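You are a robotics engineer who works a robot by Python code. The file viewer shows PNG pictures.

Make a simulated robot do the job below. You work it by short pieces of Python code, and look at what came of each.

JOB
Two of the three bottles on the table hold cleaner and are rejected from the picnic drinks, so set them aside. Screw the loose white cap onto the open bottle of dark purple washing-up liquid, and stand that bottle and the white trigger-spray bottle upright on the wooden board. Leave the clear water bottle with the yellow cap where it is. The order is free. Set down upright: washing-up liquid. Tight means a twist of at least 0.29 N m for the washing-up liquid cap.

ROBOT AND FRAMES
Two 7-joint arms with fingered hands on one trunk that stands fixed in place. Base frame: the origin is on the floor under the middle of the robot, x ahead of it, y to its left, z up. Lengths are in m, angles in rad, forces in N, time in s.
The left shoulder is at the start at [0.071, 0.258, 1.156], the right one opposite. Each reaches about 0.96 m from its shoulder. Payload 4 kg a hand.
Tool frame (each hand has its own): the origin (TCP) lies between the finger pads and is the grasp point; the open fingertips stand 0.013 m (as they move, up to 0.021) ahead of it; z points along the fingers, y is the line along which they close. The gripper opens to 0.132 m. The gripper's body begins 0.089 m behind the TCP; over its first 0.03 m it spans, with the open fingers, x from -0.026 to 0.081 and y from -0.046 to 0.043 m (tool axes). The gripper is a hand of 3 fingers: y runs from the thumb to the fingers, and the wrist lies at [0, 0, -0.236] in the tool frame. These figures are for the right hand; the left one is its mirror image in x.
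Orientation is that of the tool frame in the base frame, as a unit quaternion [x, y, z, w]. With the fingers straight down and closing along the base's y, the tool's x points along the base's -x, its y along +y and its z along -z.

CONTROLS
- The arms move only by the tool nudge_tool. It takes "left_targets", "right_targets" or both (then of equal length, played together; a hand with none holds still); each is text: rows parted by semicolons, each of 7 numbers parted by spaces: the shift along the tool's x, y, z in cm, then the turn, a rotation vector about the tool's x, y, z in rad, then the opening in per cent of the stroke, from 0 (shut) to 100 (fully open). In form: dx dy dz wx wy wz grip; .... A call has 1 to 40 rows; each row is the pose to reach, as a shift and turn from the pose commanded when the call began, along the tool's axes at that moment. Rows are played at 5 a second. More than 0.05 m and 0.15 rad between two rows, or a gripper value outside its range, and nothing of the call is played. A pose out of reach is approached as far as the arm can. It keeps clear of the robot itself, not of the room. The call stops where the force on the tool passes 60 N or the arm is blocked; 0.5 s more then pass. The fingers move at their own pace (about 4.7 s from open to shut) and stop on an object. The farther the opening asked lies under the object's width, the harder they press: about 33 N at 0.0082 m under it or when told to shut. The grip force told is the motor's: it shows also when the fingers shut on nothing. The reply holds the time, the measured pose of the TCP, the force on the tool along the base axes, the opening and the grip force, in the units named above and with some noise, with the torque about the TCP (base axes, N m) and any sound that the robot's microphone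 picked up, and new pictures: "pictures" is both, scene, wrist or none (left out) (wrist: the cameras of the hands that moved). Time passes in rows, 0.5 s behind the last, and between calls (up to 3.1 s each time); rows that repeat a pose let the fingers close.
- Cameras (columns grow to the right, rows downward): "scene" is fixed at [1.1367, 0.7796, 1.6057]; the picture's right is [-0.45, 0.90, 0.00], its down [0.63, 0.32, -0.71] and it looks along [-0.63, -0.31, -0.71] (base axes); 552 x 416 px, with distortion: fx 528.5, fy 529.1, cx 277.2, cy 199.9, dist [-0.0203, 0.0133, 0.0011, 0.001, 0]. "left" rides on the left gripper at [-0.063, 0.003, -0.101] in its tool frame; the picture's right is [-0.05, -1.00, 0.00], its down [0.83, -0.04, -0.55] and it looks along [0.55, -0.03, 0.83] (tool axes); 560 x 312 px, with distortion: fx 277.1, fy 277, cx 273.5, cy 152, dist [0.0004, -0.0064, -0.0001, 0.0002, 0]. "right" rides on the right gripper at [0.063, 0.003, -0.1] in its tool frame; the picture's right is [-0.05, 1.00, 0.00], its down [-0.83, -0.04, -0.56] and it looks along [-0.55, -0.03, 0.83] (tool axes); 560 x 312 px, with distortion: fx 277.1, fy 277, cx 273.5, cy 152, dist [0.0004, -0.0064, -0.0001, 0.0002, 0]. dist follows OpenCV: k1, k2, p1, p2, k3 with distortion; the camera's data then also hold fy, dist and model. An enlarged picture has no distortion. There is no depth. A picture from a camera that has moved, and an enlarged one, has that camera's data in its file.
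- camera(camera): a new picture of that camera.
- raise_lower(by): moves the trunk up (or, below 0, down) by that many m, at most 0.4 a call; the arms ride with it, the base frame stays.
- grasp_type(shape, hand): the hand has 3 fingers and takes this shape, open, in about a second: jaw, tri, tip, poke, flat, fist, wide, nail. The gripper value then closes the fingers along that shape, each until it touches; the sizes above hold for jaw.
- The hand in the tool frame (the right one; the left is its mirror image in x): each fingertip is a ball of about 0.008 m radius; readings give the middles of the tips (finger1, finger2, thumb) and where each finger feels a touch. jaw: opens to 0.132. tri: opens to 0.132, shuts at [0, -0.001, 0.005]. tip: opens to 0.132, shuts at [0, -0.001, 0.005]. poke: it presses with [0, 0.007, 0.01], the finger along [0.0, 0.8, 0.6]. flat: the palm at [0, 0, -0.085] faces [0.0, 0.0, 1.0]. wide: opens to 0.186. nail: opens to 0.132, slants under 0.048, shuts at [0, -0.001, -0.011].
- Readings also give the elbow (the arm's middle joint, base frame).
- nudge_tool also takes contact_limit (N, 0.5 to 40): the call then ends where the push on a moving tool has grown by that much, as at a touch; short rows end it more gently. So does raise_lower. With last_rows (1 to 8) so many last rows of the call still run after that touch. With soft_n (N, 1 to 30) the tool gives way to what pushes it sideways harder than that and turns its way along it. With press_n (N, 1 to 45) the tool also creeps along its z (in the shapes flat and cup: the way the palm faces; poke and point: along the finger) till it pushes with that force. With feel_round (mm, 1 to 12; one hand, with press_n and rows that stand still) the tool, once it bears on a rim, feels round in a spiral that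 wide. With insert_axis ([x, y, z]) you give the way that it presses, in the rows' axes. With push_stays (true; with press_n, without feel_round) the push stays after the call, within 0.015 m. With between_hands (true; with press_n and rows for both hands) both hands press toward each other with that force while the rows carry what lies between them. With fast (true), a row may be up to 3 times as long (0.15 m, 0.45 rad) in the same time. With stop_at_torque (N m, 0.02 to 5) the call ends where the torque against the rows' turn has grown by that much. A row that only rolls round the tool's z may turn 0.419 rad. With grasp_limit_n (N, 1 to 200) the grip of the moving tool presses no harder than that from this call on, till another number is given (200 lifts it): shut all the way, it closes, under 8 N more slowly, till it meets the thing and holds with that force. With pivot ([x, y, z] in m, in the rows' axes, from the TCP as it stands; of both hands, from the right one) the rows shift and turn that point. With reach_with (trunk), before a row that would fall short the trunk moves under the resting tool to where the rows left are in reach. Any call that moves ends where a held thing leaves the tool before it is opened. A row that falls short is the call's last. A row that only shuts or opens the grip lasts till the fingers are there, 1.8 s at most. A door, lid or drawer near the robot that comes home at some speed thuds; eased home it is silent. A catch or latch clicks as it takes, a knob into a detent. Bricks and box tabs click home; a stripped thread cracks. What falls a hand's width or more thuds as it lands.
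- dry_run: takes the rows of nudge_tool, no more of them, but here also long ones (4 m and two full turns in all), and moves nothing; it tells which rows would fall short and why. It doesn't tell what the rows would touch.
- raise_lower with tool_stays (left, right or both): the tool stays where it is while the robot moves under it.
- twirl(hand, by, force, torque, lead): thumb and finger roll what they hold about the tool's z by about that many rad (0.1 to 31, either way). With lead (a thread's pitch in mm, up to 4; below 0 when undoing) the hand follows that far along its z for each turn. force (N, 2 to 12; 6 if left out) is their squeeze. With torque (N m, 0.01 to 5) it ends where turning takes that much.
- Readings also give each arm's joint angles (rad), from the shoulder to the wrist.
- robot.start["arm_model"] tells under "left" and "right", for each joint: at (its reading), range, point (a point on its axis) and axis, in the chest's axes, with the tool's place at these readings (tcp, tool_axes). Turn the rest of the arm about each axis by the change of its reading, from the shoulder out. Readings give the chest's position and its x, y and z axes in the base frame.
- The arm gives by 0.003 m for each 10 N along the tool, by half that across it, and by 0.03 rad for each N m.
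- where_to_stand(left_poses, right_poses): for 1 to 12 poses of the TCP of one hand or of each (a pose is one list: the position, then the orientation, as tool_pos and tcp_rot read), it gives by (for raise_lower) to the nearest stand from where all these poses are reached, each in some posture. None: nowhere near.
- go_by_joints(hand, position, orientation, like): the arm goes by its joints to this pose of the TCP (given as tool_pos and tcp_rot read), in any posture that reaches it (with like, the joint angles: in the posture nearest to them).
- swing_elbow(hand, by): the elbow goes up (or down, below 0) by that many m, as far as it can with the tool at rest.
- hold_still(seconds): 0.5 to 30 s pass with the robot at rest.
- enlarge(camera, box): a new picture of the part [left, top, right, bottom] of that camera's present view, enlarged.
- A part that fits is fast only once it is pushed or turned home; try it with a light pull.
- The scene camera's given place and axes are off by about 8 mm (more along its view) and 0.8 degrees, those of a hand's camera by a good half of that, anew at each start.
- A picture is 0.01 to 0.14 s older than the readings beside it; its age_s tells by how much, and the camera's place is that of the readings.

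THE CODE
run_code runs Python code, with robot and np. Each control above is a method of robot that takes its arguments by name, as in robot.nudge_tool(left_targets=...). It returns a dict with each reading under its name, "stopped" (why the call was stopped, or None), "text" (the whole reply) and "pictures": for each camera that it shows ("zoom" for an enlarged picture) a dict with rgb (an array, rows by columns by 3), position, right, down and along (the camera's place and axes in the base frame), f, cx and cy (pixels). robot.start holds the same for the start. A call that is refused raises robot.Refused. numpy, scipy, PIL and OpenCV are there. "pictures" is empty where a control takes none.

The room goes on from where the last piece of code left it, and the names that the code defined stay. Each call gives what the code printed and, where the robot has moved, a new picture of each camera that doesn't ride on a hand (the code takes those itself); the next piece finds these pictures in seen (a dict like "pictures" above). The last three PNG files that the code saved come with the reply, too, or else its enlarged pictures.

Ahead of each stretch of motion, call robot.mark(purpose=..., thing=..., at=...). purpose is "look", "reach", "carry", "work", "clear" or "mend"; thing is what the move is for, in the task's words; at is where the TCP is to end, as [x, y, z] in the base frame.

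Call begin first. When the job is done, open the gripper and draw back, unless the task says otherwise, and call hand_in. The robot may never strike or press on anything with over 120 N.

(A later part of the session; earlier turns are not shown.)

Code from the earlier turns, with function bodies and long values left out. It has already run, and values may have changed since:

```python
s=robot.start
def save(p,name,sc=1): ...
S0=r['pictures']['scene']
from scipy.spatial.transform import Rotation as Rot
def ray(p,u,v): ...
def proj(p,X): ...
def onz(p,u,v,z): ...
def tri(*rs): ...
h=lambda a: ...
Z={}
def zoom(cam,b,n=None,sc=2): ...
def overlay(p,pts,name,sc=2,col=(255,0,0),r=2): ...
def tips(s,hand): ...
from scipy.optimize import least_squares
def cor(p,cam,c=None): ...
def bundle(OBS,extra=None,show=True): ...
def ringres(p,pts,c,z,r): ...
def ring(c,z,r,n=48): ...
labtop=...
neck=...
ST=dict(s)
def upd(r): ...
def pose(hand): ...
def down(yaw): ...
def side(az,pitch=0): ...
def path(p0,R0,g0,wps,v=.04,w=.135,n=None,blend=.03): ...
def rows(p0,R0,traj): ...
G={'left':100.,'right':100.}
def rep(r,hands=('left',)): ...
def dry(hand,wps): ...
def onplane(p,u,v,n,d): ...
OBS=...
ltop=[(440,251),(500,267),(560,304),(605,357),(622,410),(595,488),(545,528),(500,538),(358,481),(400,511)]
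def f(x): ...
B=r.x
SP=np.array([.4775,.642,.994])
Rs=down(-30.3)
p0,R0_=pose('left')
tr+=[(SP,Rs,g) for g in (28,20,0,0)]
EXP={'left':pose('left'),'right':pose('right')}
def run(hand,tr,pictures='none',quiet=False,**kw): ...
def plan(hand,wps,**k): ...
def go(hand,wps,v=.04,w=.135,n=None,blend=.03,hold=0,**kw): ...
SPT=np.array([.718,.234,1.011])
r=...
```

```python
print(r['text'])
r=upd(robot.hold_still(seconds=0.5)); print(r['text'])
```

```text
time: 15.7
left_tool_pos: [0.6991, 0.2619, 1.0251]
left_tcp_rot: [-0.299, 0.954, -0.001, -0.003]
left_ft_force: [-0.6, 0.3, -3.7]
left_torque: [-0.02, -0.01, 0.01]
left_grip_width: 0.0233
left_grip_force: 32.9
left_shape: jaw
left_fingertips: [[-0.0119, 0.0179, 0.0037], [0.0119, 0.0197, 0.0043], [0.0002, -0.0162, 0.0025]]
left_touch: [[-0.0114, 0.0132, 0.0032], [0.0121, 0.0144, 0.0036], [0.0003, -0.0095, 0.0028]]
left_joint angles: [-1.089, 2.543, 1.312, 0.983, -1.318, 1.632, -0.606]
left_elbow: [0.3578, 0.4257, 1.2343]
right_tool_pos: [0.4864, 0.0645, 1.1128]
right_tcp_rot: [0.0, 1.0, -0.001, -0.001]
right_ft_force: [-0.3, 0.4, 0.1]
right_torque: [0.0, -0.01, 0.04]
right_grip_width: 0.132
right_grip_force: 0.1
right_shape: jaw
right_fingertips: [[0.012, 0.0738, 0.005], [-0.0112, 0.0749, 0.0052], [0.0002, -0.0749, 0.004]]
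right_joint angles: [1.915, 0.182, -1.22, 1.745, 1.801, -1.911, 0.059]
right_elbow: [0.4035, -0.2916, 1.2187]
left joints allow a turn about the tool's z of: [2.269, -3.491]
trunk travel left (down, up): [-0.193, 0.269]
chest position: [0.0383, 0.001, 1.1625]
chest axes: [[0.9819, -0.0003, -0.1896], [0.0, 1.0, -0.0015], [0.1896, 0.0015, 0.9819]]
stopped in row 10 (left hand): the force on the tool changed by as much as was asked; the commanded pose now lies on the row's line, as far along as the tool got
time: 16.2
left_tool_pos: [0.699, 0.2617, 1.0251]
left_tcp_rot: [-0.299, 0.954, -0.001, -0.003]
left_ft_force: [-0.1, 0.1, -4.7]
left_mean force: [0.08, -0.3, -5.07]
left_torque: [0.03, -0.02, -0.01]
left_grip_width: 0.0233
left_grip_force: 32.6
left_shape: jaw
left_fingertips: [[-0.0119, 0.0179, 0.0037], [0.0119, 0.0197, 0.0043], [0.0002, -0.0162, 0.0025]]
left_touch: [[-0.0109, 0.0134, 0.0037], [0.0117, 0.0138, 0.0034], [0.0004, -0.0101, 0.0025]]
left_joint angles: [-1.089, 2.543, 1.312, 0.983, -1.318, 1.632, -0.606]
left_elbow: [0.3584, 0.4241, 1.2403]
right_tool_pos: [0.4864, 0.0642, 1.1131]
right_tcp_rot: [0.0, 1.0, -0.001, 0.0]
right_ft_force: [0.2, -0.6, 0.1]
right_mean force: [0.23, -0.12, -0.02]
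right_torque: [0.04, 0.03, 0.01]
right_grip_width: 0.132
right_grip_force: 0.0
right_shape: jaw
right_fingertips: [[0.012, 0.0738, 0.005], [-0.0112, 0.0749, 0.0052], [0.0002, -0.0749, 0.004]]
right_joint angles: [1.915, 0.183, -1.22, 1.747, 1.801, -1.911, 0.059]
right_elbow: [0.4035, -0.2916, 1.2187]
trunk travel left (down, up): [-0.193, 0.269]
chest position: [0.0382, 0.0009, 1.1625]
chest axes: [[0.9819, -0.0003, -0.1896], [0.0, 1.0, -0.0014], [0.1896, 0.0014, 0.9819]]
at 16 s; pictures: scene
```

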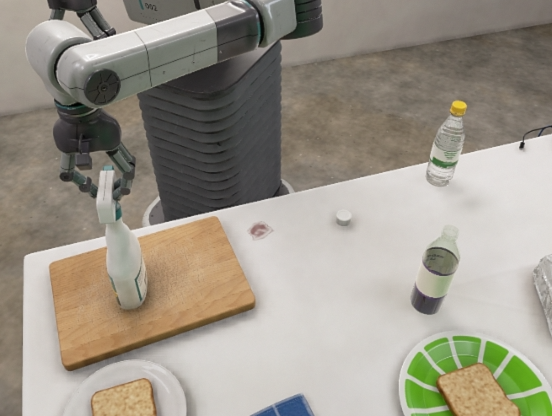

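```python
p0,R_=pose('left')
def sup(c,R,z,a=.055,b=.03):
    t=np.linspace(0,2*np.pi,40,endpoint=False); e=2/2.8
    q=np.c_[a*np.sign(np.cos(t))*abs(np.cos(t))**e,b*np.sign(np.sin(t))*abs(np.sin(t))**e,0*t]
    X=c+R.apply(q); X[:,2]=z; return X
c=p0+R_.apply([.001,.0015,0])
overlay(cor(Z['t'],'scene'),np.vstack([sup(c,R_,.767),ring(c,.967,.0163,20)]),'t.png')
# arm model
AM=s['arm_model']
def fk(hand,q,cp=None,ca=None):
    m=AM[hand]; cp=np.array(ST['chest position']) if cp is None else cp; ca=np.array(ST['chest axes']).T if ca is None else ca
    R=np.eye(3);t=np.zeros(3);pts=[]
    for i in range(7):
        a=np.array(m['axis'][i]);o=np.array(m['point'][i]);pts.append(R@o+t)
        Ri=Rot.from_rotvec(a/np.linalg.norm(a)*(q[i]-m['at'][i])).as_matrix()
        t=R@(o-Ri@o)+t;R=R@Ri
    return cp+ca@(R@np.array(m['tcp'])+t),Rot.from_matrix(ca@R@np.array(m['tool_axes']).T),cp+np.array(pts)@ca.T
def ik(hand,p,R,q0,reg=.003):
    lo,hi=np.array(AM[hand]['range']).T
    def f(q):
        a,b,_=fk(hand,q); return np.r_[a-p,(b*R.inv()).as_rotvec()*.3,reg*(q-q0)]
    r=least_squares(f,np.clip(q0,lo+.021,hi-.021),bounds=(lo+.02,hi-.02)); return r.x,np.linalg.norm(r.fun[:6])
print(fk('left',ST['left_joint angles'])[0],fk('left',ST['left_joint angles'])[1].as_quat())
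```

```text
[0.6958 0.2591 1.0291] [-0.2975  0.9547 -0.0003 -0.0008]
at 16 s; pictures: t.png
```

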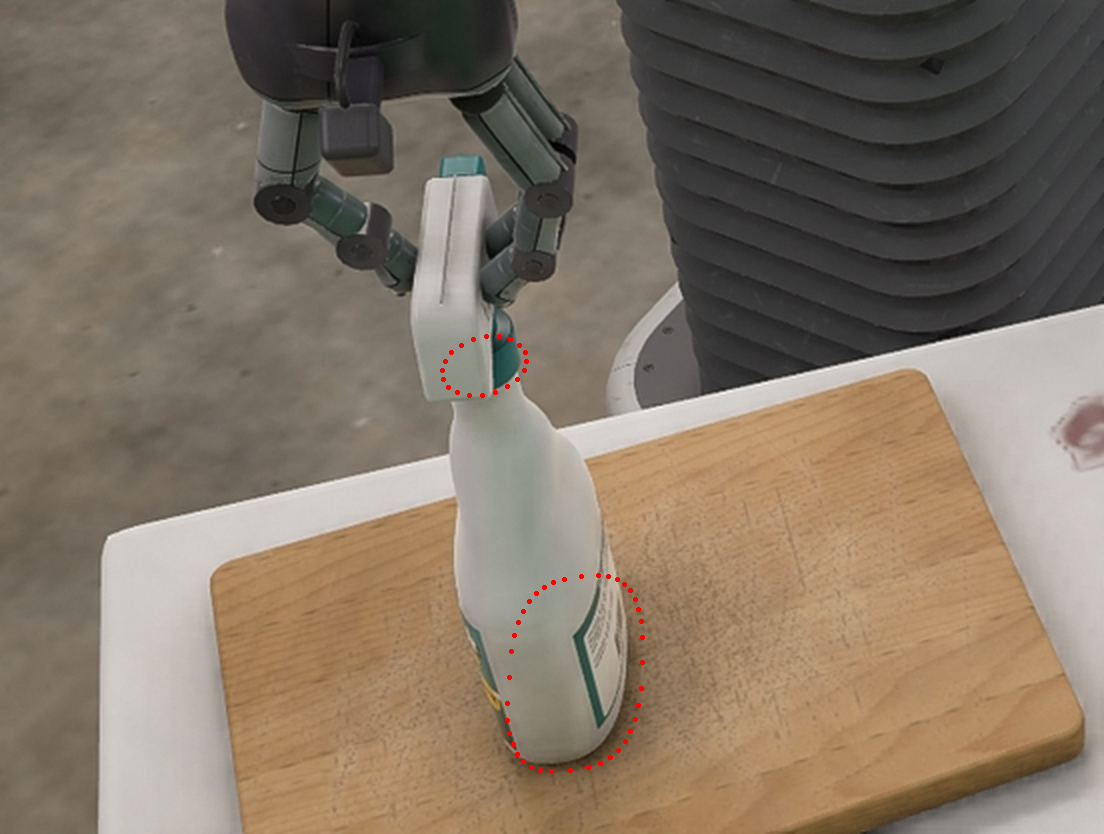

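```python
EXP['left']=pose('left')
def dryt(hand,tr):
    r=robot.dry_run(**{hand+'_targets':rows(*EXP[hand],tr)}); print(len(tr),r['text'])
p0,R_=EXP['left']; R1=down(34.8)
pa=p0+[0,0,-.0022]
tr_open=[(pa,R1,0),(pa,R1,0),(pa,R1,24),(pa,R1,48)]
wp=[(pa+R1.apply([.022,0,0])+[0,0,.052],down(36),48),([.63,.33,1.08],down(48),48),([.47,.745,1.04],down(92),52),([B[0],B[1],.995],down(95),55)]
tr=path(pa,R1,48,wp,v=.04,n=23,blend=.015)
dryt('left',tr_open+tr)
for t in tr[:7]: print(t[0],R1.inv().apply(t[0]-pa))
```

```text
27 every row is in reach
left fingertips at the last pose, as now bent (base frame): [[0.441, 0.787, 0.991], [0.442, 0.763, 0.991], [0.476, 0.778, 0.992]]
[0.6957 0.2594 1.0325] [ 0.004   0.     -0.0096]
[0.689  0.2548 1.0516] [ 0.0121  0.     -0.0287]
[0.6775 0.256  1.0736] [ 0.0209  0.0076 -0.0507]
[0.6613 0.2803 1.0769] [ 0.0203  0.0368 -0.054 ]
[0.6447 0.3066 1.0785] [ 0.0189  0.0679 -0.0556]
[0.6292 0.3334 1.0793] [ 0.0164  0.0987 -0.0564]
[0.6176 0.3621 1.0769] [ 0.0095  0.1289 -0.054 ]
at 16 s; pictures: scene
```

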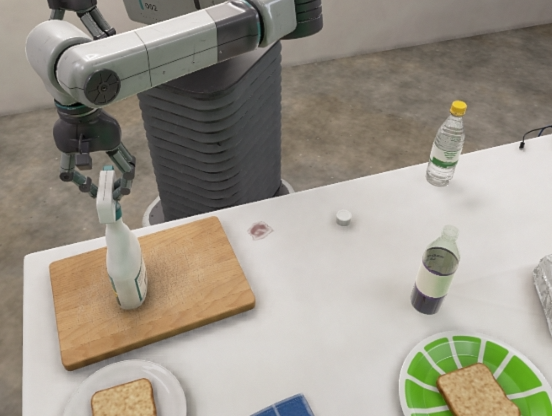

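```python
robot.mark(purpose='clear',thing='white trigger-spray bottle',at=wp[0][0].tolist())
r=run('left',tr_open,pictures='none')
if not r['stopped'] and r['left_grip_width']>.05:
    robot.mark(purpose='reach',thing='open bottle of washing-up liquid',at=[float(B[0]),float(B[1]),.943])
    r=run('left',tr,pictures='both'); L2=r['pictures']['left']; s2=dict(ST)
    overlay(cor(L2,'left'),np.vstack([ring(B,B[5],B[6],16),ring(B,B[3],B[2],16)]),'l.png')
    p=zoom('left',[180,0,360,120],'l2a'); p=zoom('scene',[380,130,552,280],'s2a')
```

```text
t 18.3 stopped None
   left_tool_pos [0.6991, 0.2624, 1.0227]
   left_tcp_rot [-0.299, 0.954, -0.001, 0.0]
   left_ft_force [-0.4, 0.4, 0.2]
   left_mean force [-0.27, -0.45, 0.07]
   left_torque [0.01, 0.02, 0.01]
   left_grip_width 0.0636
   left_grip_force 0.0
   left_shape jaw
   left_fingertips [[-0.0122, 0.0387, 0.0048], [0.0118, 0.039, 0.0061], [-0.0004, -0.0416, 0.004]]
   left_joint angles [-1.07, 2.541, 1.267, 0.995, -1.292, 1.606, -0.604]
   left_elbow [0.3568, 0.4234, 1.2395]
   left joints allow a turn about the tool's z of [2.269, -3.491]
t 23.3 stopped None
   left_tool_pos [0.461, 0.7774, 0.9943]
   left_tcp_rot [0.737, -0.676, -0.001, 0.0]
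   left_ft_force [-0.2, -1.1, 0.0]
   left_torque [-0.03, 0.0, -0.04]
   left_grip_width 0.0715
   left_grip_force 0.1
   left_shape jaw
   left_fingertips [[-0.0114, 0.044, 0.0042], [0.0125, 0.0447, 0.0054], [0.0001, -0.0451, 0.0036]]
   left_joint angles [-0.634, 1.695, 0.92, 0.874, -1.569, 1.696, -0.515]
   left_elbow [0.1324, 0.5907, 1.1883]
   left joints allow a turn about the tool's z of [2.443, -3.491]
at 23 s; pictures: scene, l.png, l2a.png, s2a.png
```

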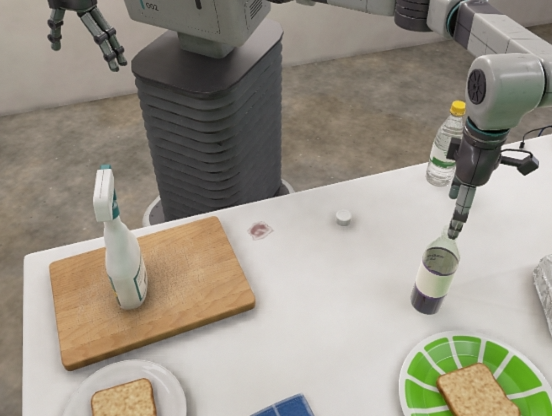

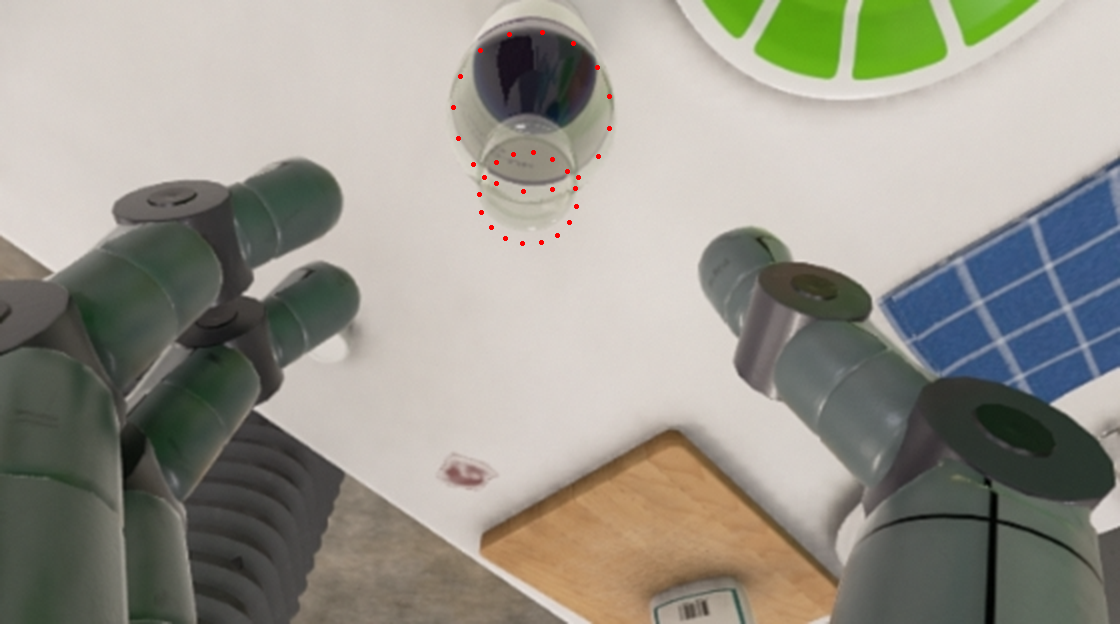

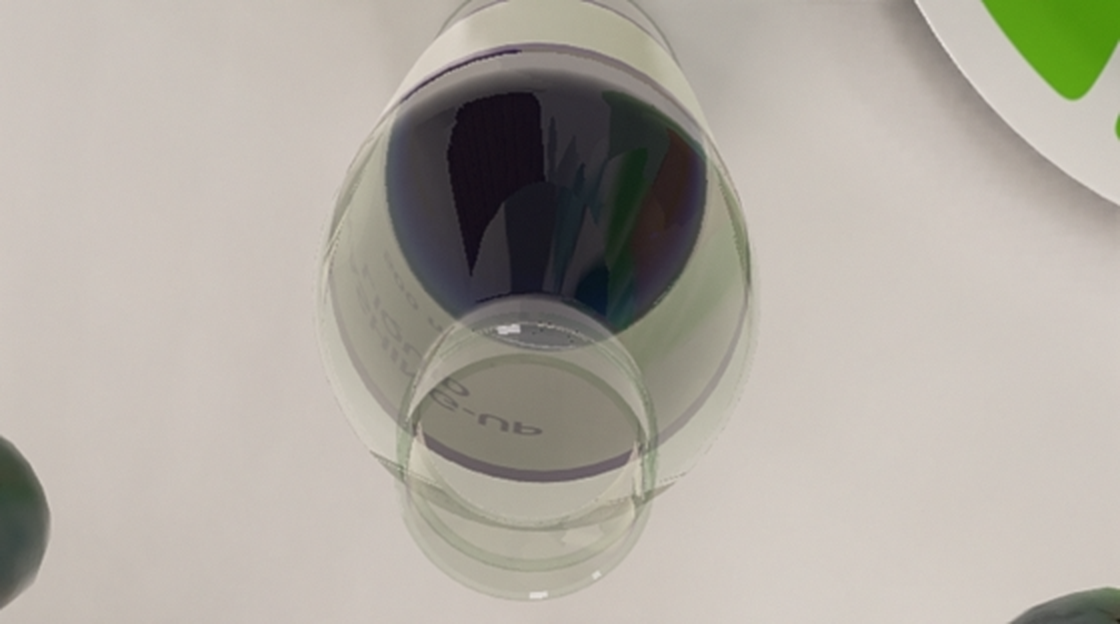

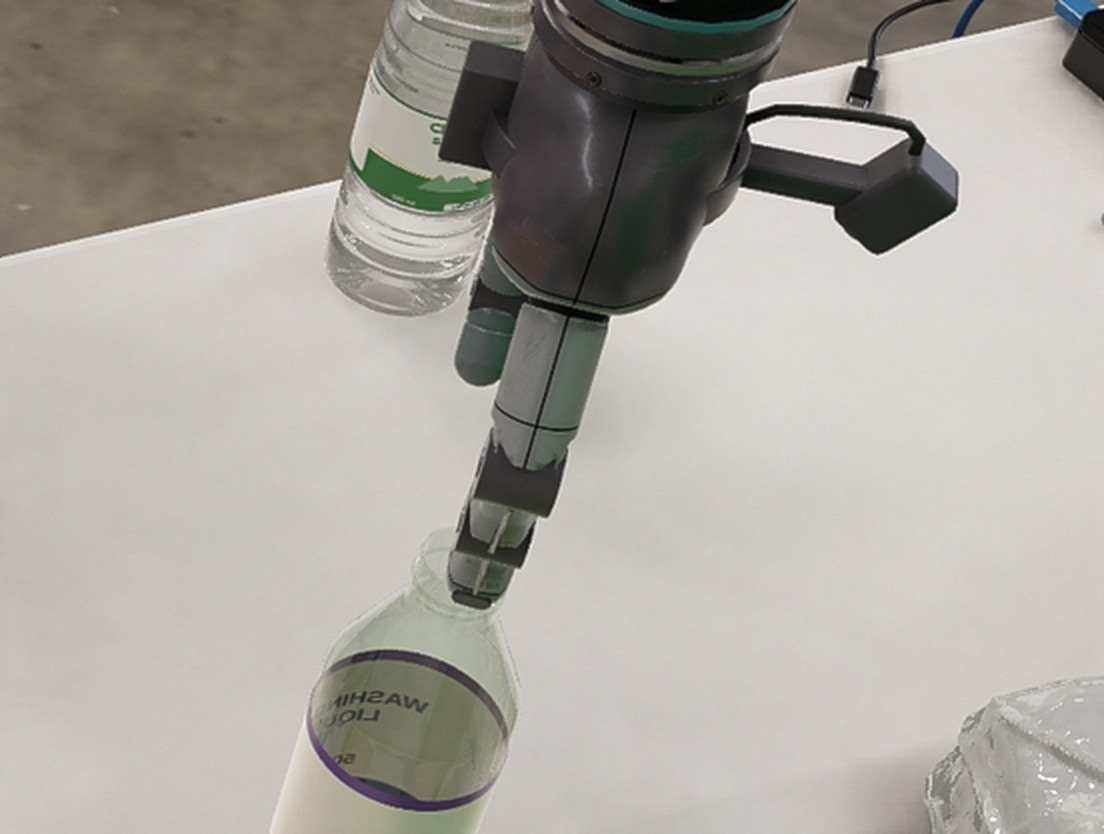

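```python
def ringc(cam,p,pts,z):
    q=cor(p,cam); c0=np.mean([onz(q,h(u),h(v),z) for u,v in pts],0)
    r=least_squares(lambda x:ringres(q,pts,x[:2],z,x[2]),[c0[0],c0[1],.015]); u,v=proj(q,[r.x[0],r.x[1],z])[0]
    print('ring',r.x,np.abs(r.fun).max()); return (u+.5)*2-.5,(v+.5)*2-.5
n2=[(404,500),(420,545),(470,588),(530,601),(590,588),(635,548),(652,500)]
t2=[(540,53),(470,66),(620,68),(545,481),(470,470),(620,465),(380,418),(712,400)]
OBS+=[('left',Z['l2a'],*ringc('left',Z['l2a'],n2,.95),'neck',.0007),('scene',Z['neck'],*ringc('scene',Z['neck'],neck,.95),'neck',.0004),
('left',Z['l2a'],*ringc('left',Z['l2a'],t2,.871),'ltop',.001),('scene',Z['bot'],*ringc('scene',Z['bot'],labtop,.871),'ltop',.0004),('left',Z['l1b'],*ringc('left',Z['l1b'],ltop,.871),'ltop',.002),
('left',L2,465,471,'stain',.002),('scene',S0,521,461,'stain',.002),('left',L2,676,441,'c3',.003),('left',L2,481,552,'c4',.003)]
P=bundle(OBS,lambda P:list((P['neck']-P['ltop'])[:2]/.0004)+[(P['r1'][2]-P['r2'][2])/.002,(P['cap'][2]-.0185-P['stain'][2])/.001])
```

```text
ring [0.4586 0.7777 0.0129] 0.0001344491272051735
ring [0.459  0.775  0.0132] 0.0003526209791766023
ring [0.4585 0.7773 0.0312] 0.0009559833719452425
ring [0.4582 0.7749 0.0312] 0.0003670091987681111
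ring [0.4599 0.7724 0.0294] 0.0008004962831645174
scene [ 0.0145  0.0085 -0.0049 -0.0011 -0.0043  0.0076] [0.0034 0.0027 0.0015 0.0029 0.0032 0.0014]
left [-0.0064  0.003   0.0121  0.0033  0.0024  0.0062] [0.0029 0.0033 0.0028 0.0012 0.0009 0.0013]
right [ 0.0005 -0.0027  0.0026  0.0018  0.0043  0.006 ] [0.0045 0.0047 0.0045 0.0019 0.0017 0.0021]
c1 [0.7245 0.0675 0.7598] [0.0017 0.0024 0.0023]
c2 [0.8835 0.2489 0.76  ] [0.0017 0.0024 0.0025]
c3 [0.617  0.4818 0.7595] [0.0016 0.0017 0.0024]
c4 [0.458  0.3017 0.7599] [0.0022 0.0021 0.0024]
cap [0.3235 0.5507 0.7576] [0.0012 0.0008 0.002 ]
lab [0.1119 0.6849 0.8219] [0.0028 0.0012 0.0028]
ltop [0.458  0.7761 0.8703] [0.0009 0.0005 0.0015]
neck [0.4581 0.7761 0.9488] [0.0009 0.0005 0.0013]
plug [-0.1233  0.8739  0.7448] [0.0062 0.0026 0.0047]
r1 [0.5007 0.6284 1.0099] [0.0012 0.0006 0.0016]
r2 [0.4434 0.6627 1.0117] [0.0016 0.0006 0.0017]
stain [0.4345 0.3983 0.7392] [0.0019 0.0021 0.0021]
tc [ 0.7209 -0.0174  0.7344] [0.0028 0.0037 0.0046]
toast [0.9015 0.3293 0.7574] [0.002  0.0026 0.0036]
ycap [0.0907 0.7075 0.9591] [0.0031 0.0013 0.0025]
res [0.2 0.5 0.6 0.5 0.8 0.6 1.1 0.8 0.7 0.5 0.4 1.2 0.1 0.3 0.4 0.4 0.1 0.2
 0.2 0.4 0.1 0.1 0.5 0.5 0.7 0.6 0.3 0.3 0.3 0.3 0.1 0.5 0.3 0.5 0.3 0.4
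 0.4 0.3 0.5 1.6 0.5 0.2 0.2 0.2 1.1 0.2 0.2 0.8 0.4]
at 23 s; pictures: none, as the robot has not moved
```

```python
EXP['left']=pose('left')
Rn=down(95); NP=np.array([.4582,.7765,.939])-Rn.apply([0,.0025,0])
robot.mark(purpose='reach',thing='open bottle of washing-up liquid',at=NP.tolist())
tr=plan('left',[(NP,Rn,33)],v=.014)+[(NP,Rn,g) for g in (26,18,0,0)]
r=run('left',tr,pictures='both',grasp_limit_n=22)
L3=r['pictures']['left']; s3=dict(ST); save(L3,'l.png',2); p=zoom('scene',[380,180,552,320],'s3')
```

```text
t 26.4 stopped None
   left_tool_pos [0.4605, 0.7768, 0.9398]
   left_tcp_rot [0.737, -0.676, -0.001, 0.0]
   left_ft_force [1.0, 0.1, -0.2]
   left_mean force [0.27, 0.04, -0.03]
   left_torque [-0.01, -0.01, -0.01]
   left_grip_width 0.0228
   left_grip_force 22.2
   left_shape jaw
   left_fingertips [[-0.0119, 0.0183, 0.0042], [0.0121, 0.017, 0.0039], [-0.0002, -0.016, 0.0029]]
   left_touch [[-0.0079, 0.0136, 0.0037], [0.0083, 0.0133, 0.0047], [-0.0021, -0.0098, 0.0024]]
   left_joint angles [-0.707, 1.669, 0.855, 0.904, -1.501, 1.574, -0.504]
   left_elbow [0.1289, 0.5936, 1.1773]
   left joints allow a turn about the tool's z of [2.443, -3.491]
at 26 s; pictures: scene, l.png, s3.png
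```

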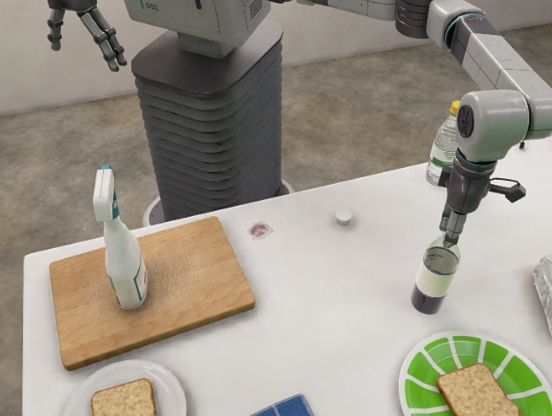

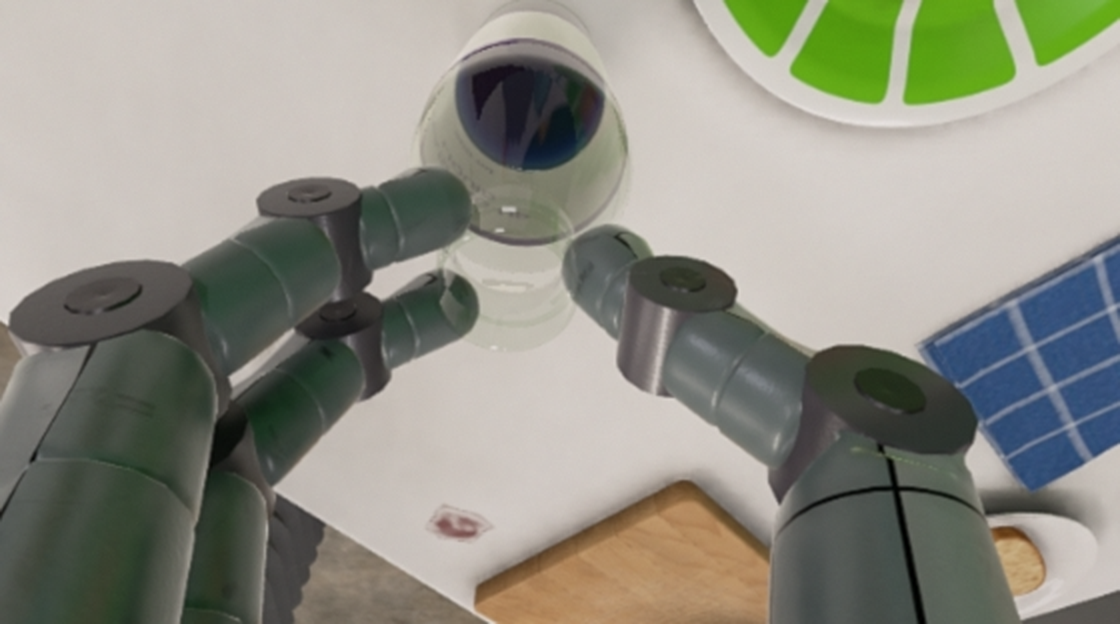

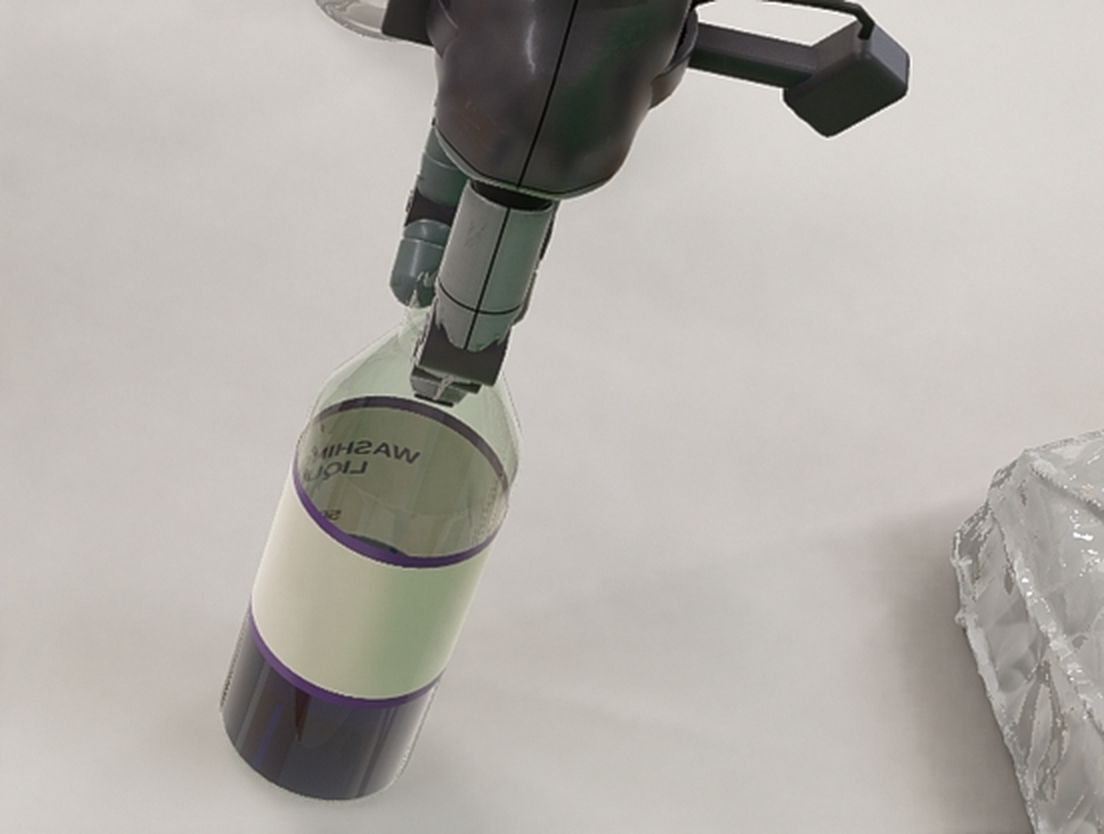

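```python
bu=(P['c1']-P['c4']);bu[2]=0;bu/=np.linalg.norm(bu); bv=np.array([-bu[1],bu[0],0])
WT=P['c4']+.07*bu+.08*bv; print(WT,bu,bv)
robot.mark(purpose='carry',thing='open bottle of washing-up liquid',at=[float(WT[0]),float(WT[1]),.962])
tr=[(NP+[0,0,dz],Rn,0) for dz in (.002,.006,.013,.023,.034,.044,.051,.054)]
r=run('left',tr,pictures='both'); save(r['pictures']['left'],'l.png',2); p=zoom('scene',[380,160,552,300],'t')
```

```text
[0.5633 0.3156 0.7599] [ 0.7512 -0.6601  0.    ] [0.6601 0.7512 0.    ]
t 28.4 stopped None
   left_tool_pos [0.4615, 0.7754, 0.9935]
   left_tcp_rot [0.737, -0.676, 0.0, 0.0]
   left_ft_force [-0.1, 0.5, -2.5]
   left_torque [-0.04, 0.0, 0.02]
   left_grip_width 0.0227
   left_grip_force 21.9
   left_shape jaw
   left_fingertips [[-0.0119, 0.0183, 0.0042], [0.0121, 0.017, 0.0039], [-0.0002, -0.016, 0.0029]]
   left_touch [[-0.0077, 0.013, 0.0045], [0.0079, 0.0129, 0.0043], [-0.0017, -0.0099, 0.0031]]
   left_joint angles [-0.595, 1.693, 0.876, 0.881, -1.562, 1.691, -0.51]
   left_elbow [0.1317, 0.5902, 1.1903]
   left joints allow a turn about the tool's z of [2.443, -3.491]
at 28 s; pictures: scene, l.png, t.png
```

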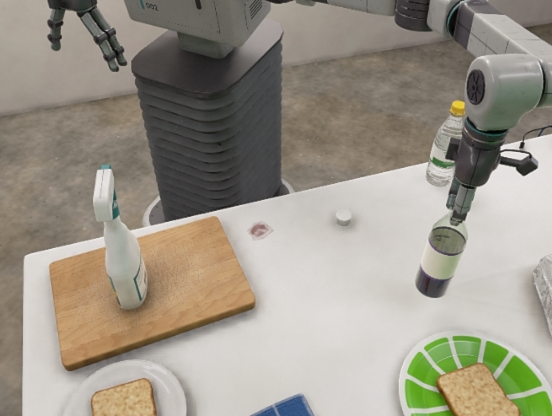

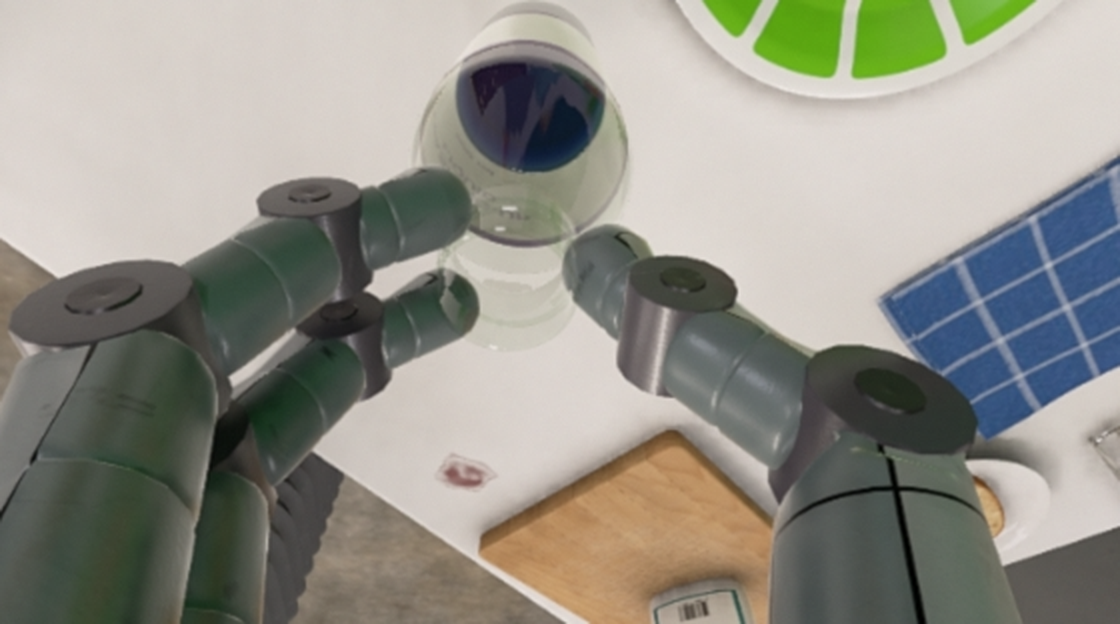

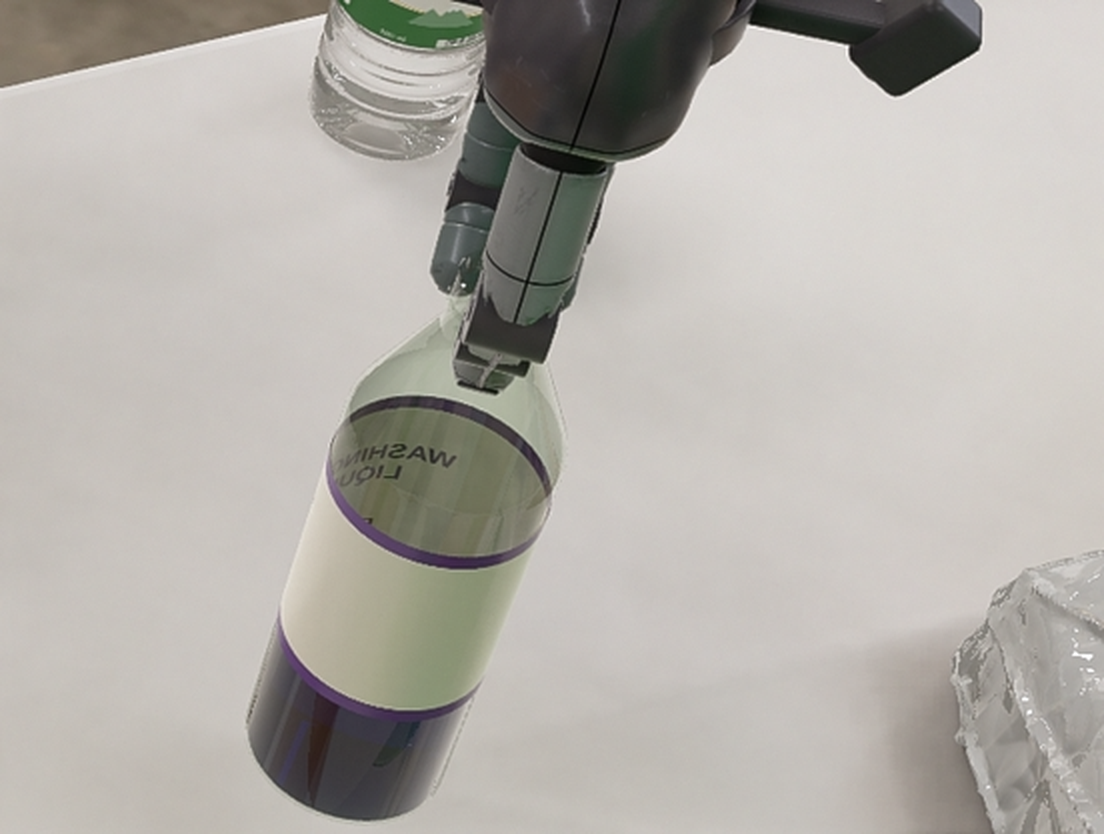

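```python
Rw=down(125); WP=np.array([.561,.318,.973])
trc=plan('left',[([.553,.355,.995],down(122),0),(WP,Rw,0)],v=.03,n=20,blend=.025)
dryt('left',trc)
for az,pt in ((49,0),(49,15),(40,10)):
    Rr=side(az,pt); bp=np.array([.561,.318,.868])
    trr=plan('right',[(bp-Rr.apply([0,0,.13])+[0,0,.02],Rr,85),(bp-Rr.apply([0,0,.07]),Rr,80),(bp,Rr,75)],v=.03,w=.12)
    dryt('right',trr)
    q=np.array(ST['right_joint angles'])
    for p_,R_,g in trr:
        q,e=ik('right',p_,R_,q)
    print(q,e,fk('right',q)[2][[3,5]], np.degrees((EXP['right'][1].inv()*Rr).magnitude()))
```

```text
20 every row is in reach
left fingertips at the last pose, as now bent (base frame): [[0.538, 0.317, 0.97], [0.553, 0.298, 0.97], [0.573, 0.326, 0.971]]
28 right hand would fall short: row 26, 27, 28 (row 26: the arm would meet the robot's body; short by 0.03 m and 0.0 rad; the last pose is in reach with the trunk moved by -0.05 m; with reach_with the robot looks for a place from which the rows are in reach)
right fingertips at the last pose, as now bent (base frame): [[0.618, 0.272, 0.881], [0.618, 0.272, 0.857], [0.504, 0.369, 0.869]]
[ 0.2778 -0.3814 -0.838   1.3217 -0.3195 -0.0994  1.7089] 0.0003122098964002809 [[ 0.1207 -0.1076  0.8533]
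 [ 0.4061  0.1393  0.868 ]] 145.9739829769351
28 every row is in reach
right fingertips at the last pose, as now bent (base frame): [[0.62, 0.275, 0.879], [0.616, 0.27, 0.856], [0.504, 0.369, 0.868]]
[ 0.5646 -0.1932 -1.1112  1.4149 -0.3331 -0.5294  2.1766] 3.62864099798565e-06 [[ 0.2058 -0.1628  0.8572]
 [ 0.4112  0.1457  0.9291]] 141.65126148629304
29 every row is in reach
right fingertips at the last pose, as now bent (base frame): [[0.612, 0.265, 0.88], [0.608, 0.262, 0.856], [0.513, 0.377, 0.868]]
[ 0.4063 -0.3123 -0.9981  1.2929 -0.8572 -0.4314  2.4626] 7.132091830347663e-06 [[ 0.1571 -0.1262  0.8529]
 [ 0.3827  0.1684  0.909 ]] 149.69388201044123
at 28 s; pictures: scene
```

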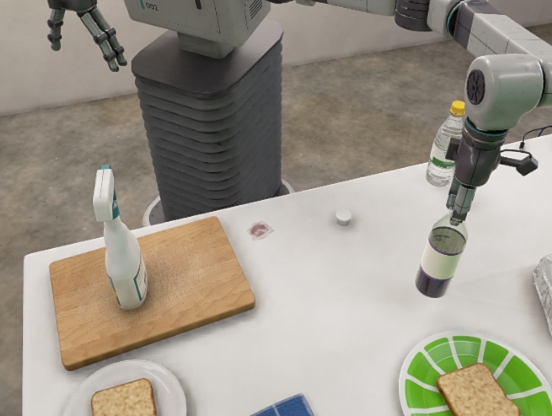

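```python
r=run('left',trc)
if not r['stopped'] and 'out of reach' not in r['text']:
    p_,R_=pose('left'); EXP['left']=(p_,EXP['left'][1])
    r=go('left',[([p_[0],p_[1],.952],Rw,0)],v=.0022,contact_limit=3,pictures='both')
save(r['pictures']['left'],'l.png',1); p=zoom('scene',[70,130,290,300],'t')
```

```text
t 32.7 stopped None
   left_tool_pos [0.561, 0.3177, 0.973]
   left_tcp_rot [0.887, -0.462, 0.002, 0.002]
   left_ft_force [0.4, -0.2, -2.6]
   left_torque [-0.01, 0.02, 0.01]
   left_grip_width 0.0226
   left_grip_force 22.3
   left_shape jaw
   left_fingertips [[-0.0119, 0.0183, 0.0042], [0.0121, 0.017, 0.0039], [-0.0002, -0.016, 0.0029]]
   left_touch [[-0.0079, 0.0141, 0.0037], [0.0081, 0.0136, 0.0039], [-0.0014, -0.0095, 0.0035]]
   left_joint angles [-0.812, 2.128, 0.969, 1.646, -1.286, 1.445, 1.138]
   left_elbow [0.2495, 0.5324, 1.2465]
   left joints allow a turn about the tool's z of [4.014, -1.92]
t 35.1 stopped stopped in row 9 (left hand): the force on the tool changed by as much as was asked; the commanded pose now lies on the row's line, as far along as the tool got
   left_tool_pos [0.5596, 0.315, 0.9613]
   left_tcp_rot [0.887, -0.462, 0.0, -0.002]
   left_ft_force [-0.5, -0.2, -0.8]
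   left_torque [0.05, 0.01, 0.0]
   left_grip_width 0.0227
   left_grip_force 21.9
   left_shape jaw
   left_fingertips [[-0.0119, 0.0183, 0.0042], [0.0121, 0.017, 0.0039], [-0.0002, -0.016, 0.0029]]
   left_touch [[-0.0096, 0.0143, 0.0041], [0.0077, 0.0132, 0.0039], [-0.0006, -0.0098, 0.0017]]
   left_joint angles [-0.853, 2.128, 0.99, 1.649, -1.316, 1.435, 1.148]
   left_elbow [0.2549, 0.534, 1.2438]
   left joints allow a turn about the tool's z of [4.014, -1.92]
at 35 s; pictures: scene, l.png, t.png
```

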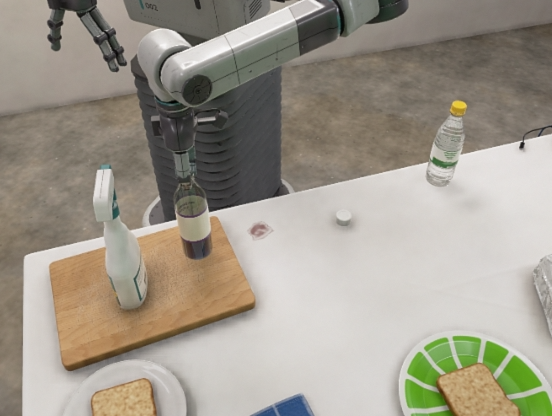

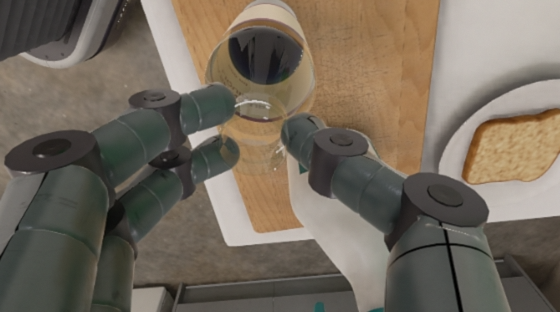

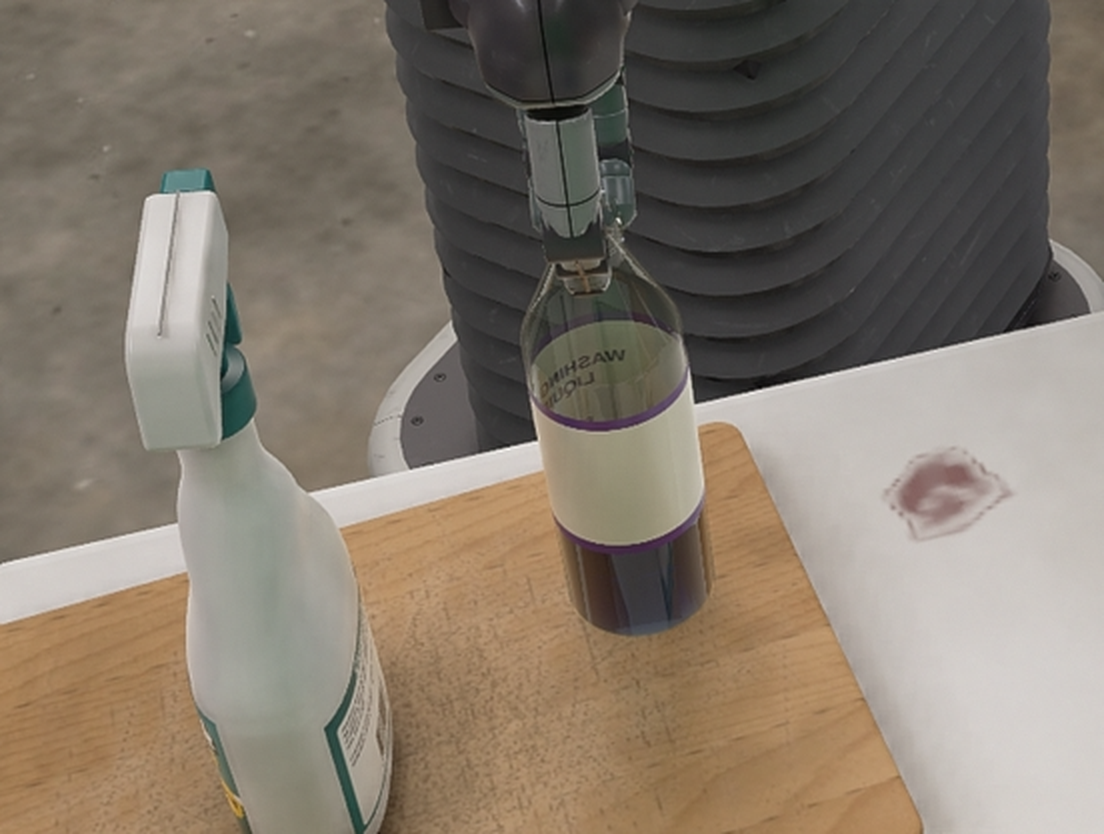

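```python
s4=dict(ST); p_,R_=pose('left'); NECK=p_+R_.apply([0,.003,0]); print(NECK)
pa=p_+[0,0,-.0004]
robot.mark(purpose='clear',thing='open bottle of washing-up liquid',at=(pa+[0,0,.05]).tolist())
r=run('left',[(pa,Rw,0),(pa,Rw,24),(pa,Rw,45)],quiet=True); print(r['left_grip_width'],r['left_ft_force'],r['stopped'])
Rc=down(190); CP=P['cap'].copy()
if not r['stopped'] and r['left_grip_width']>.05:
    robot.mark(purpose='reach',thing='loose white cap',at=[float(CP[0]),float(CP[1]),.755])
    tr=plan('left',[(pa+[0,0,.055],down(127),45),([.50,.375,1.012],down(140),45),([CP[0]+.015,CP[1]-.015,.86],down(186),48),([CP[0],CP[1],.80],Rc,48)],v=.035,n=19,blend=.02)
    r=run('left',tr,pictures='both'); L5=r['pictures']['left']; s5=dict(ST)
    overlay(cor(L5,'left'),ring(CP,CP[2],.0174,16),'l.png',1)
    p=zoom('left',[200,45,340,125],'l5a'); p=zoom('scene',[290,160,400,243],'s5a')
```

```text
[0.5571 0.3133 0.9613]
0.0588 [-0.2, -0.7, -0.6] None
t 42.1 stopped None
   left_tool_pos [0.3238, 0.5516, 0.7984]
   left_tcp_rot [0.996, 0.087, -0.001, 0.003]
   left_ft_force [-0.1, -0.4, -0.1]
   left_torque [0.01, 0.0, -0.01]
   left_grip_width 0.0625
   left_grip_force 0.1
   left_shape jaw
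   left_fingertips [[-0.0118, 0.038, 0.0049], [0.0116, 0.0386, 0.0049], [-0.0001, -0.0413, 0.0041]]
   left_joint angles [-0.784, 0.995, 0.916, 1.963, -1.906, 1.574, 1.669]
   left_elbow [-0.0544, 0.5568, 1.0483]
   left joints allow a turn about the tool's z of [4.712, -1.571]
at 42 s; pictures: scene, l.png, l5a.png, s5a.png
```

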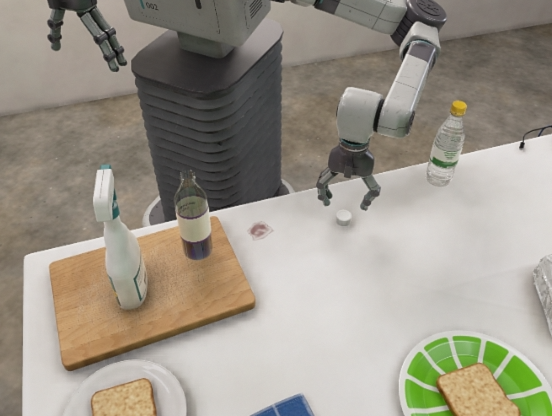

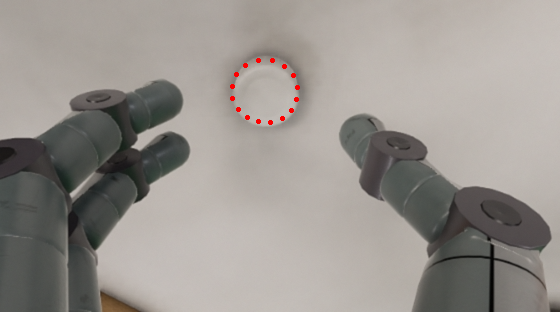

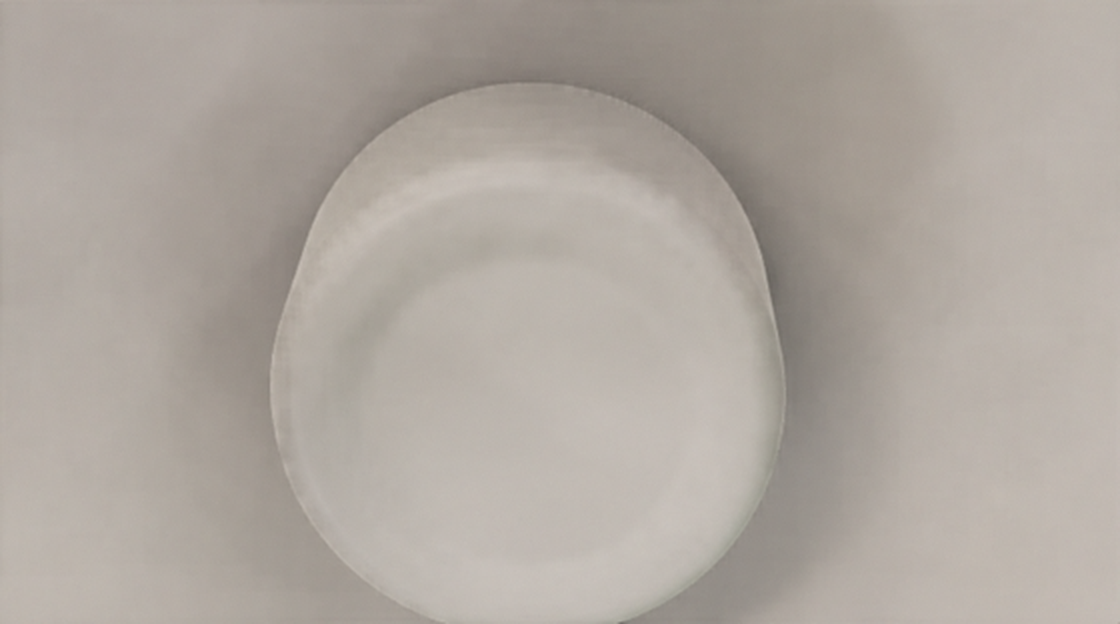

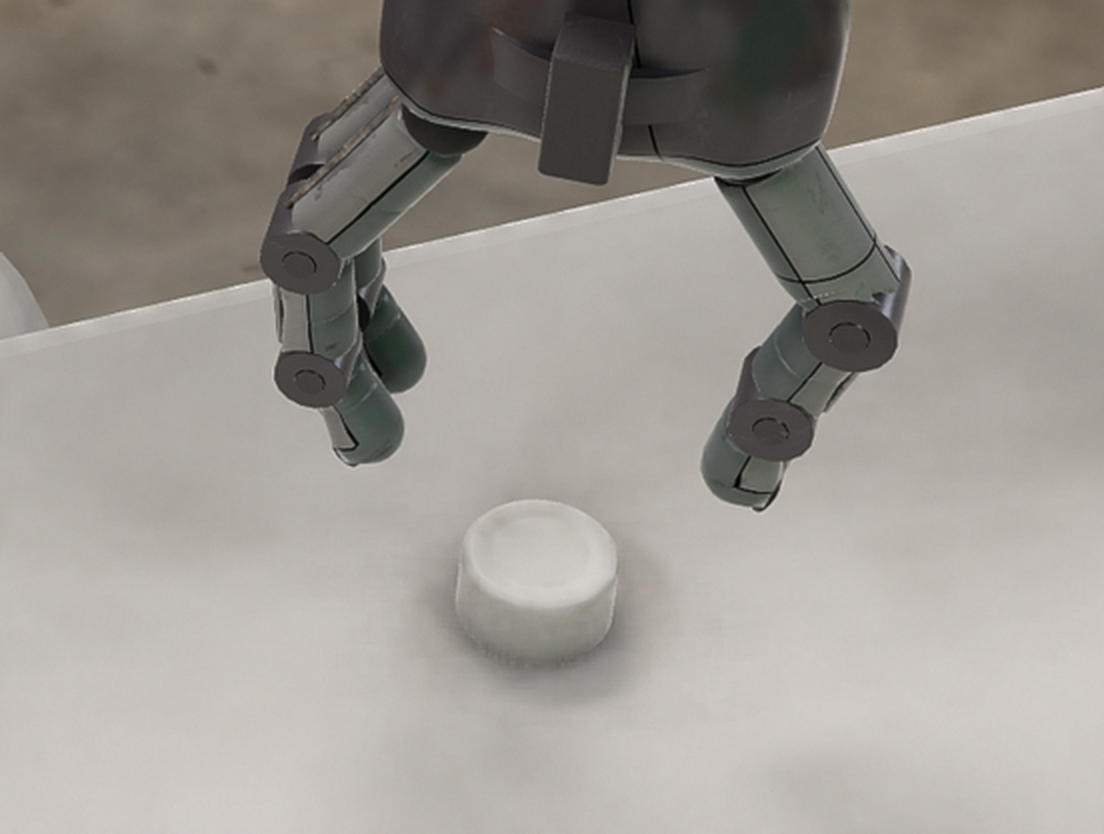

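```python
lt5=tips(s5,'left')
c5=[(271,385),(290,490),(350,570),(440,620),(630,620),(720,558),(770,480),(786,400)]
b5=[(530,82),(440,97),(360,152),(620,97),(700,155),(750,230),(315,218)]
print(proj(cor(Z['s5a'],'scene'),lt5)*2)
q=cor(Z['l5a'],'left')
uv=ringc('left',Z['l5a'],c5,.756); X=onz(q,h(uv[0]),h(uv[1]),.756)+[0,0,.0015]; uv=(proj(q,X)[0]+.5)*2-.5; print(uv)
OBS+=[('left',Z['l5a'],*uv,'cap',.0006),('scene',Z['s5a'],394,360,lt5[0],.001),('scene',Z['s5a'],371,431,lt5[1],.001),('scene',Z['s5a'],735,472,lt5[2],.001)]
extra=lambda P:list((P['neck']-P['ltop'])[:2]/.0004)+[(P['r1'][2]-P['r2'][2])/.002,(P['cap'][2]-.0185-P['stain'][2])/.001,(P['c1'][2]-.0215-P['stain'][2])/.001]
P=bundle(OBS,extra)
q=cor(Z['l5a'],'left'); qs=cor(Z['s5a'],'scene')
r=least_squares(lambda x:ringres(q,b5,x[:2],x[2],x[3])+ringres(qs,[(457,610),(480,645),(535,663),(585,652),(610,625)],x[:2],x[2],x[3]),[.32,.55,.74,.017]); print(r.x,r.fun)
p=zoom('scene',[130,160,270,265],'s5b'); overlay(cor(p,'scene'),np.vstack([ring(NECK,.9705,.0132,16),ring(NECK,.892,.031,24)]),'t.png')
```

```text
[[397.7838 365.5751]
 [372.2054 436.5181]
 [745.5967 474.312 ]]
ring [0.3265 0.5517 0.0178] 0.000156479966525621
[527.6718 419.5307]
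scene [ 0.0127  0.0111 -0.004  -0.0039 -0.0056  0.0064] [0.0023 0.0023 0.0014 0.0025 0.0024 0.0012]
left [-0.0059  0.001   0.012   0.0035  0.0019  0.0056] [0.0025 0.003  0.0027 0.0009 0.0009 0.0011]
right [-0.0005 -0.0025  0.0035  0.0018  0.0043  0.006 ] [0.0041 0.0041 0.0045 0.0019 0.0017 0.0021]
c1 [0.7248 0.0678 0.7604] [0.0016 0.0019 0.0014]
c2 [0.8841 0.2488 0.7606] [0.0016 0.002  0.0017]
c3 [0.6176 0.482  0.7599] [0.0015 0.0016 0.0016]
c4 [0.4584 0.3025 0.7604] [0.002  0.0019 0.0017]
cap [0.325  0.5514 0.7583] [0.0006 0.0005 0.001 ]
lab [0.112  0.686  0.8211] [0.0027 0.001  0.0025]
ltop [0.4579 0.7767 0.8692] [0.0007 0.0005 0.0013]
neck [0.4579 0.7766 0.948 ] [0.0007 0.0004 0.0012]
plug [-0.1246  0.8764  0.743 ] [0.0061 0.0023 0.0044]
r1 [0.5014 0.6284 1.01  ] [0.001  0.0006 0.0014]
r2 [0.4438 0.6628 1.0117] [0.0014 0.0005 0.0015]
stain [0.4342 0.3989 0.7393] [0.0018 0.002  0.0013]
tc [ 0.7212 -0.0171  0.7347] [0.0027 0.0033 0.0044]
toast [0.9023 0.3292 0.7582] [0.0019 0.0023 0.003 ]
ycap [0.0908 0.7087 0.9587] [0.003  0.0012 0.0022]
res [0.1 0.4 0.7 0.4 0.8 0.8 1.1 0.8 0.5 0.5 0.4 1.2 0.6 0.9 0.3 0.3 0.2 0.4
 0.4 0.6 0.1 0.  0.4 0.5 0.9 0.5 0.4 0.4 0.4 0.4 0.3 0.7 0.4 0.4 0.4 0.4
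 1.  0.6 0.6 1.6 0.4 0.3 0.3 0.3 1.3 0.2 0.2 1.3 0.5 0.7 0.8 0.6 1.8]
[0.325  0.5518 0.7407 0.0176] [-0.0001  0.0003  0.0004 -0.0001 -0.0005 -0.0006  0.0005 -0.0008 -0.0001
  0.0001  0.0003  0.0007]
at 42 s; pictures: s5b.png, t.png
```

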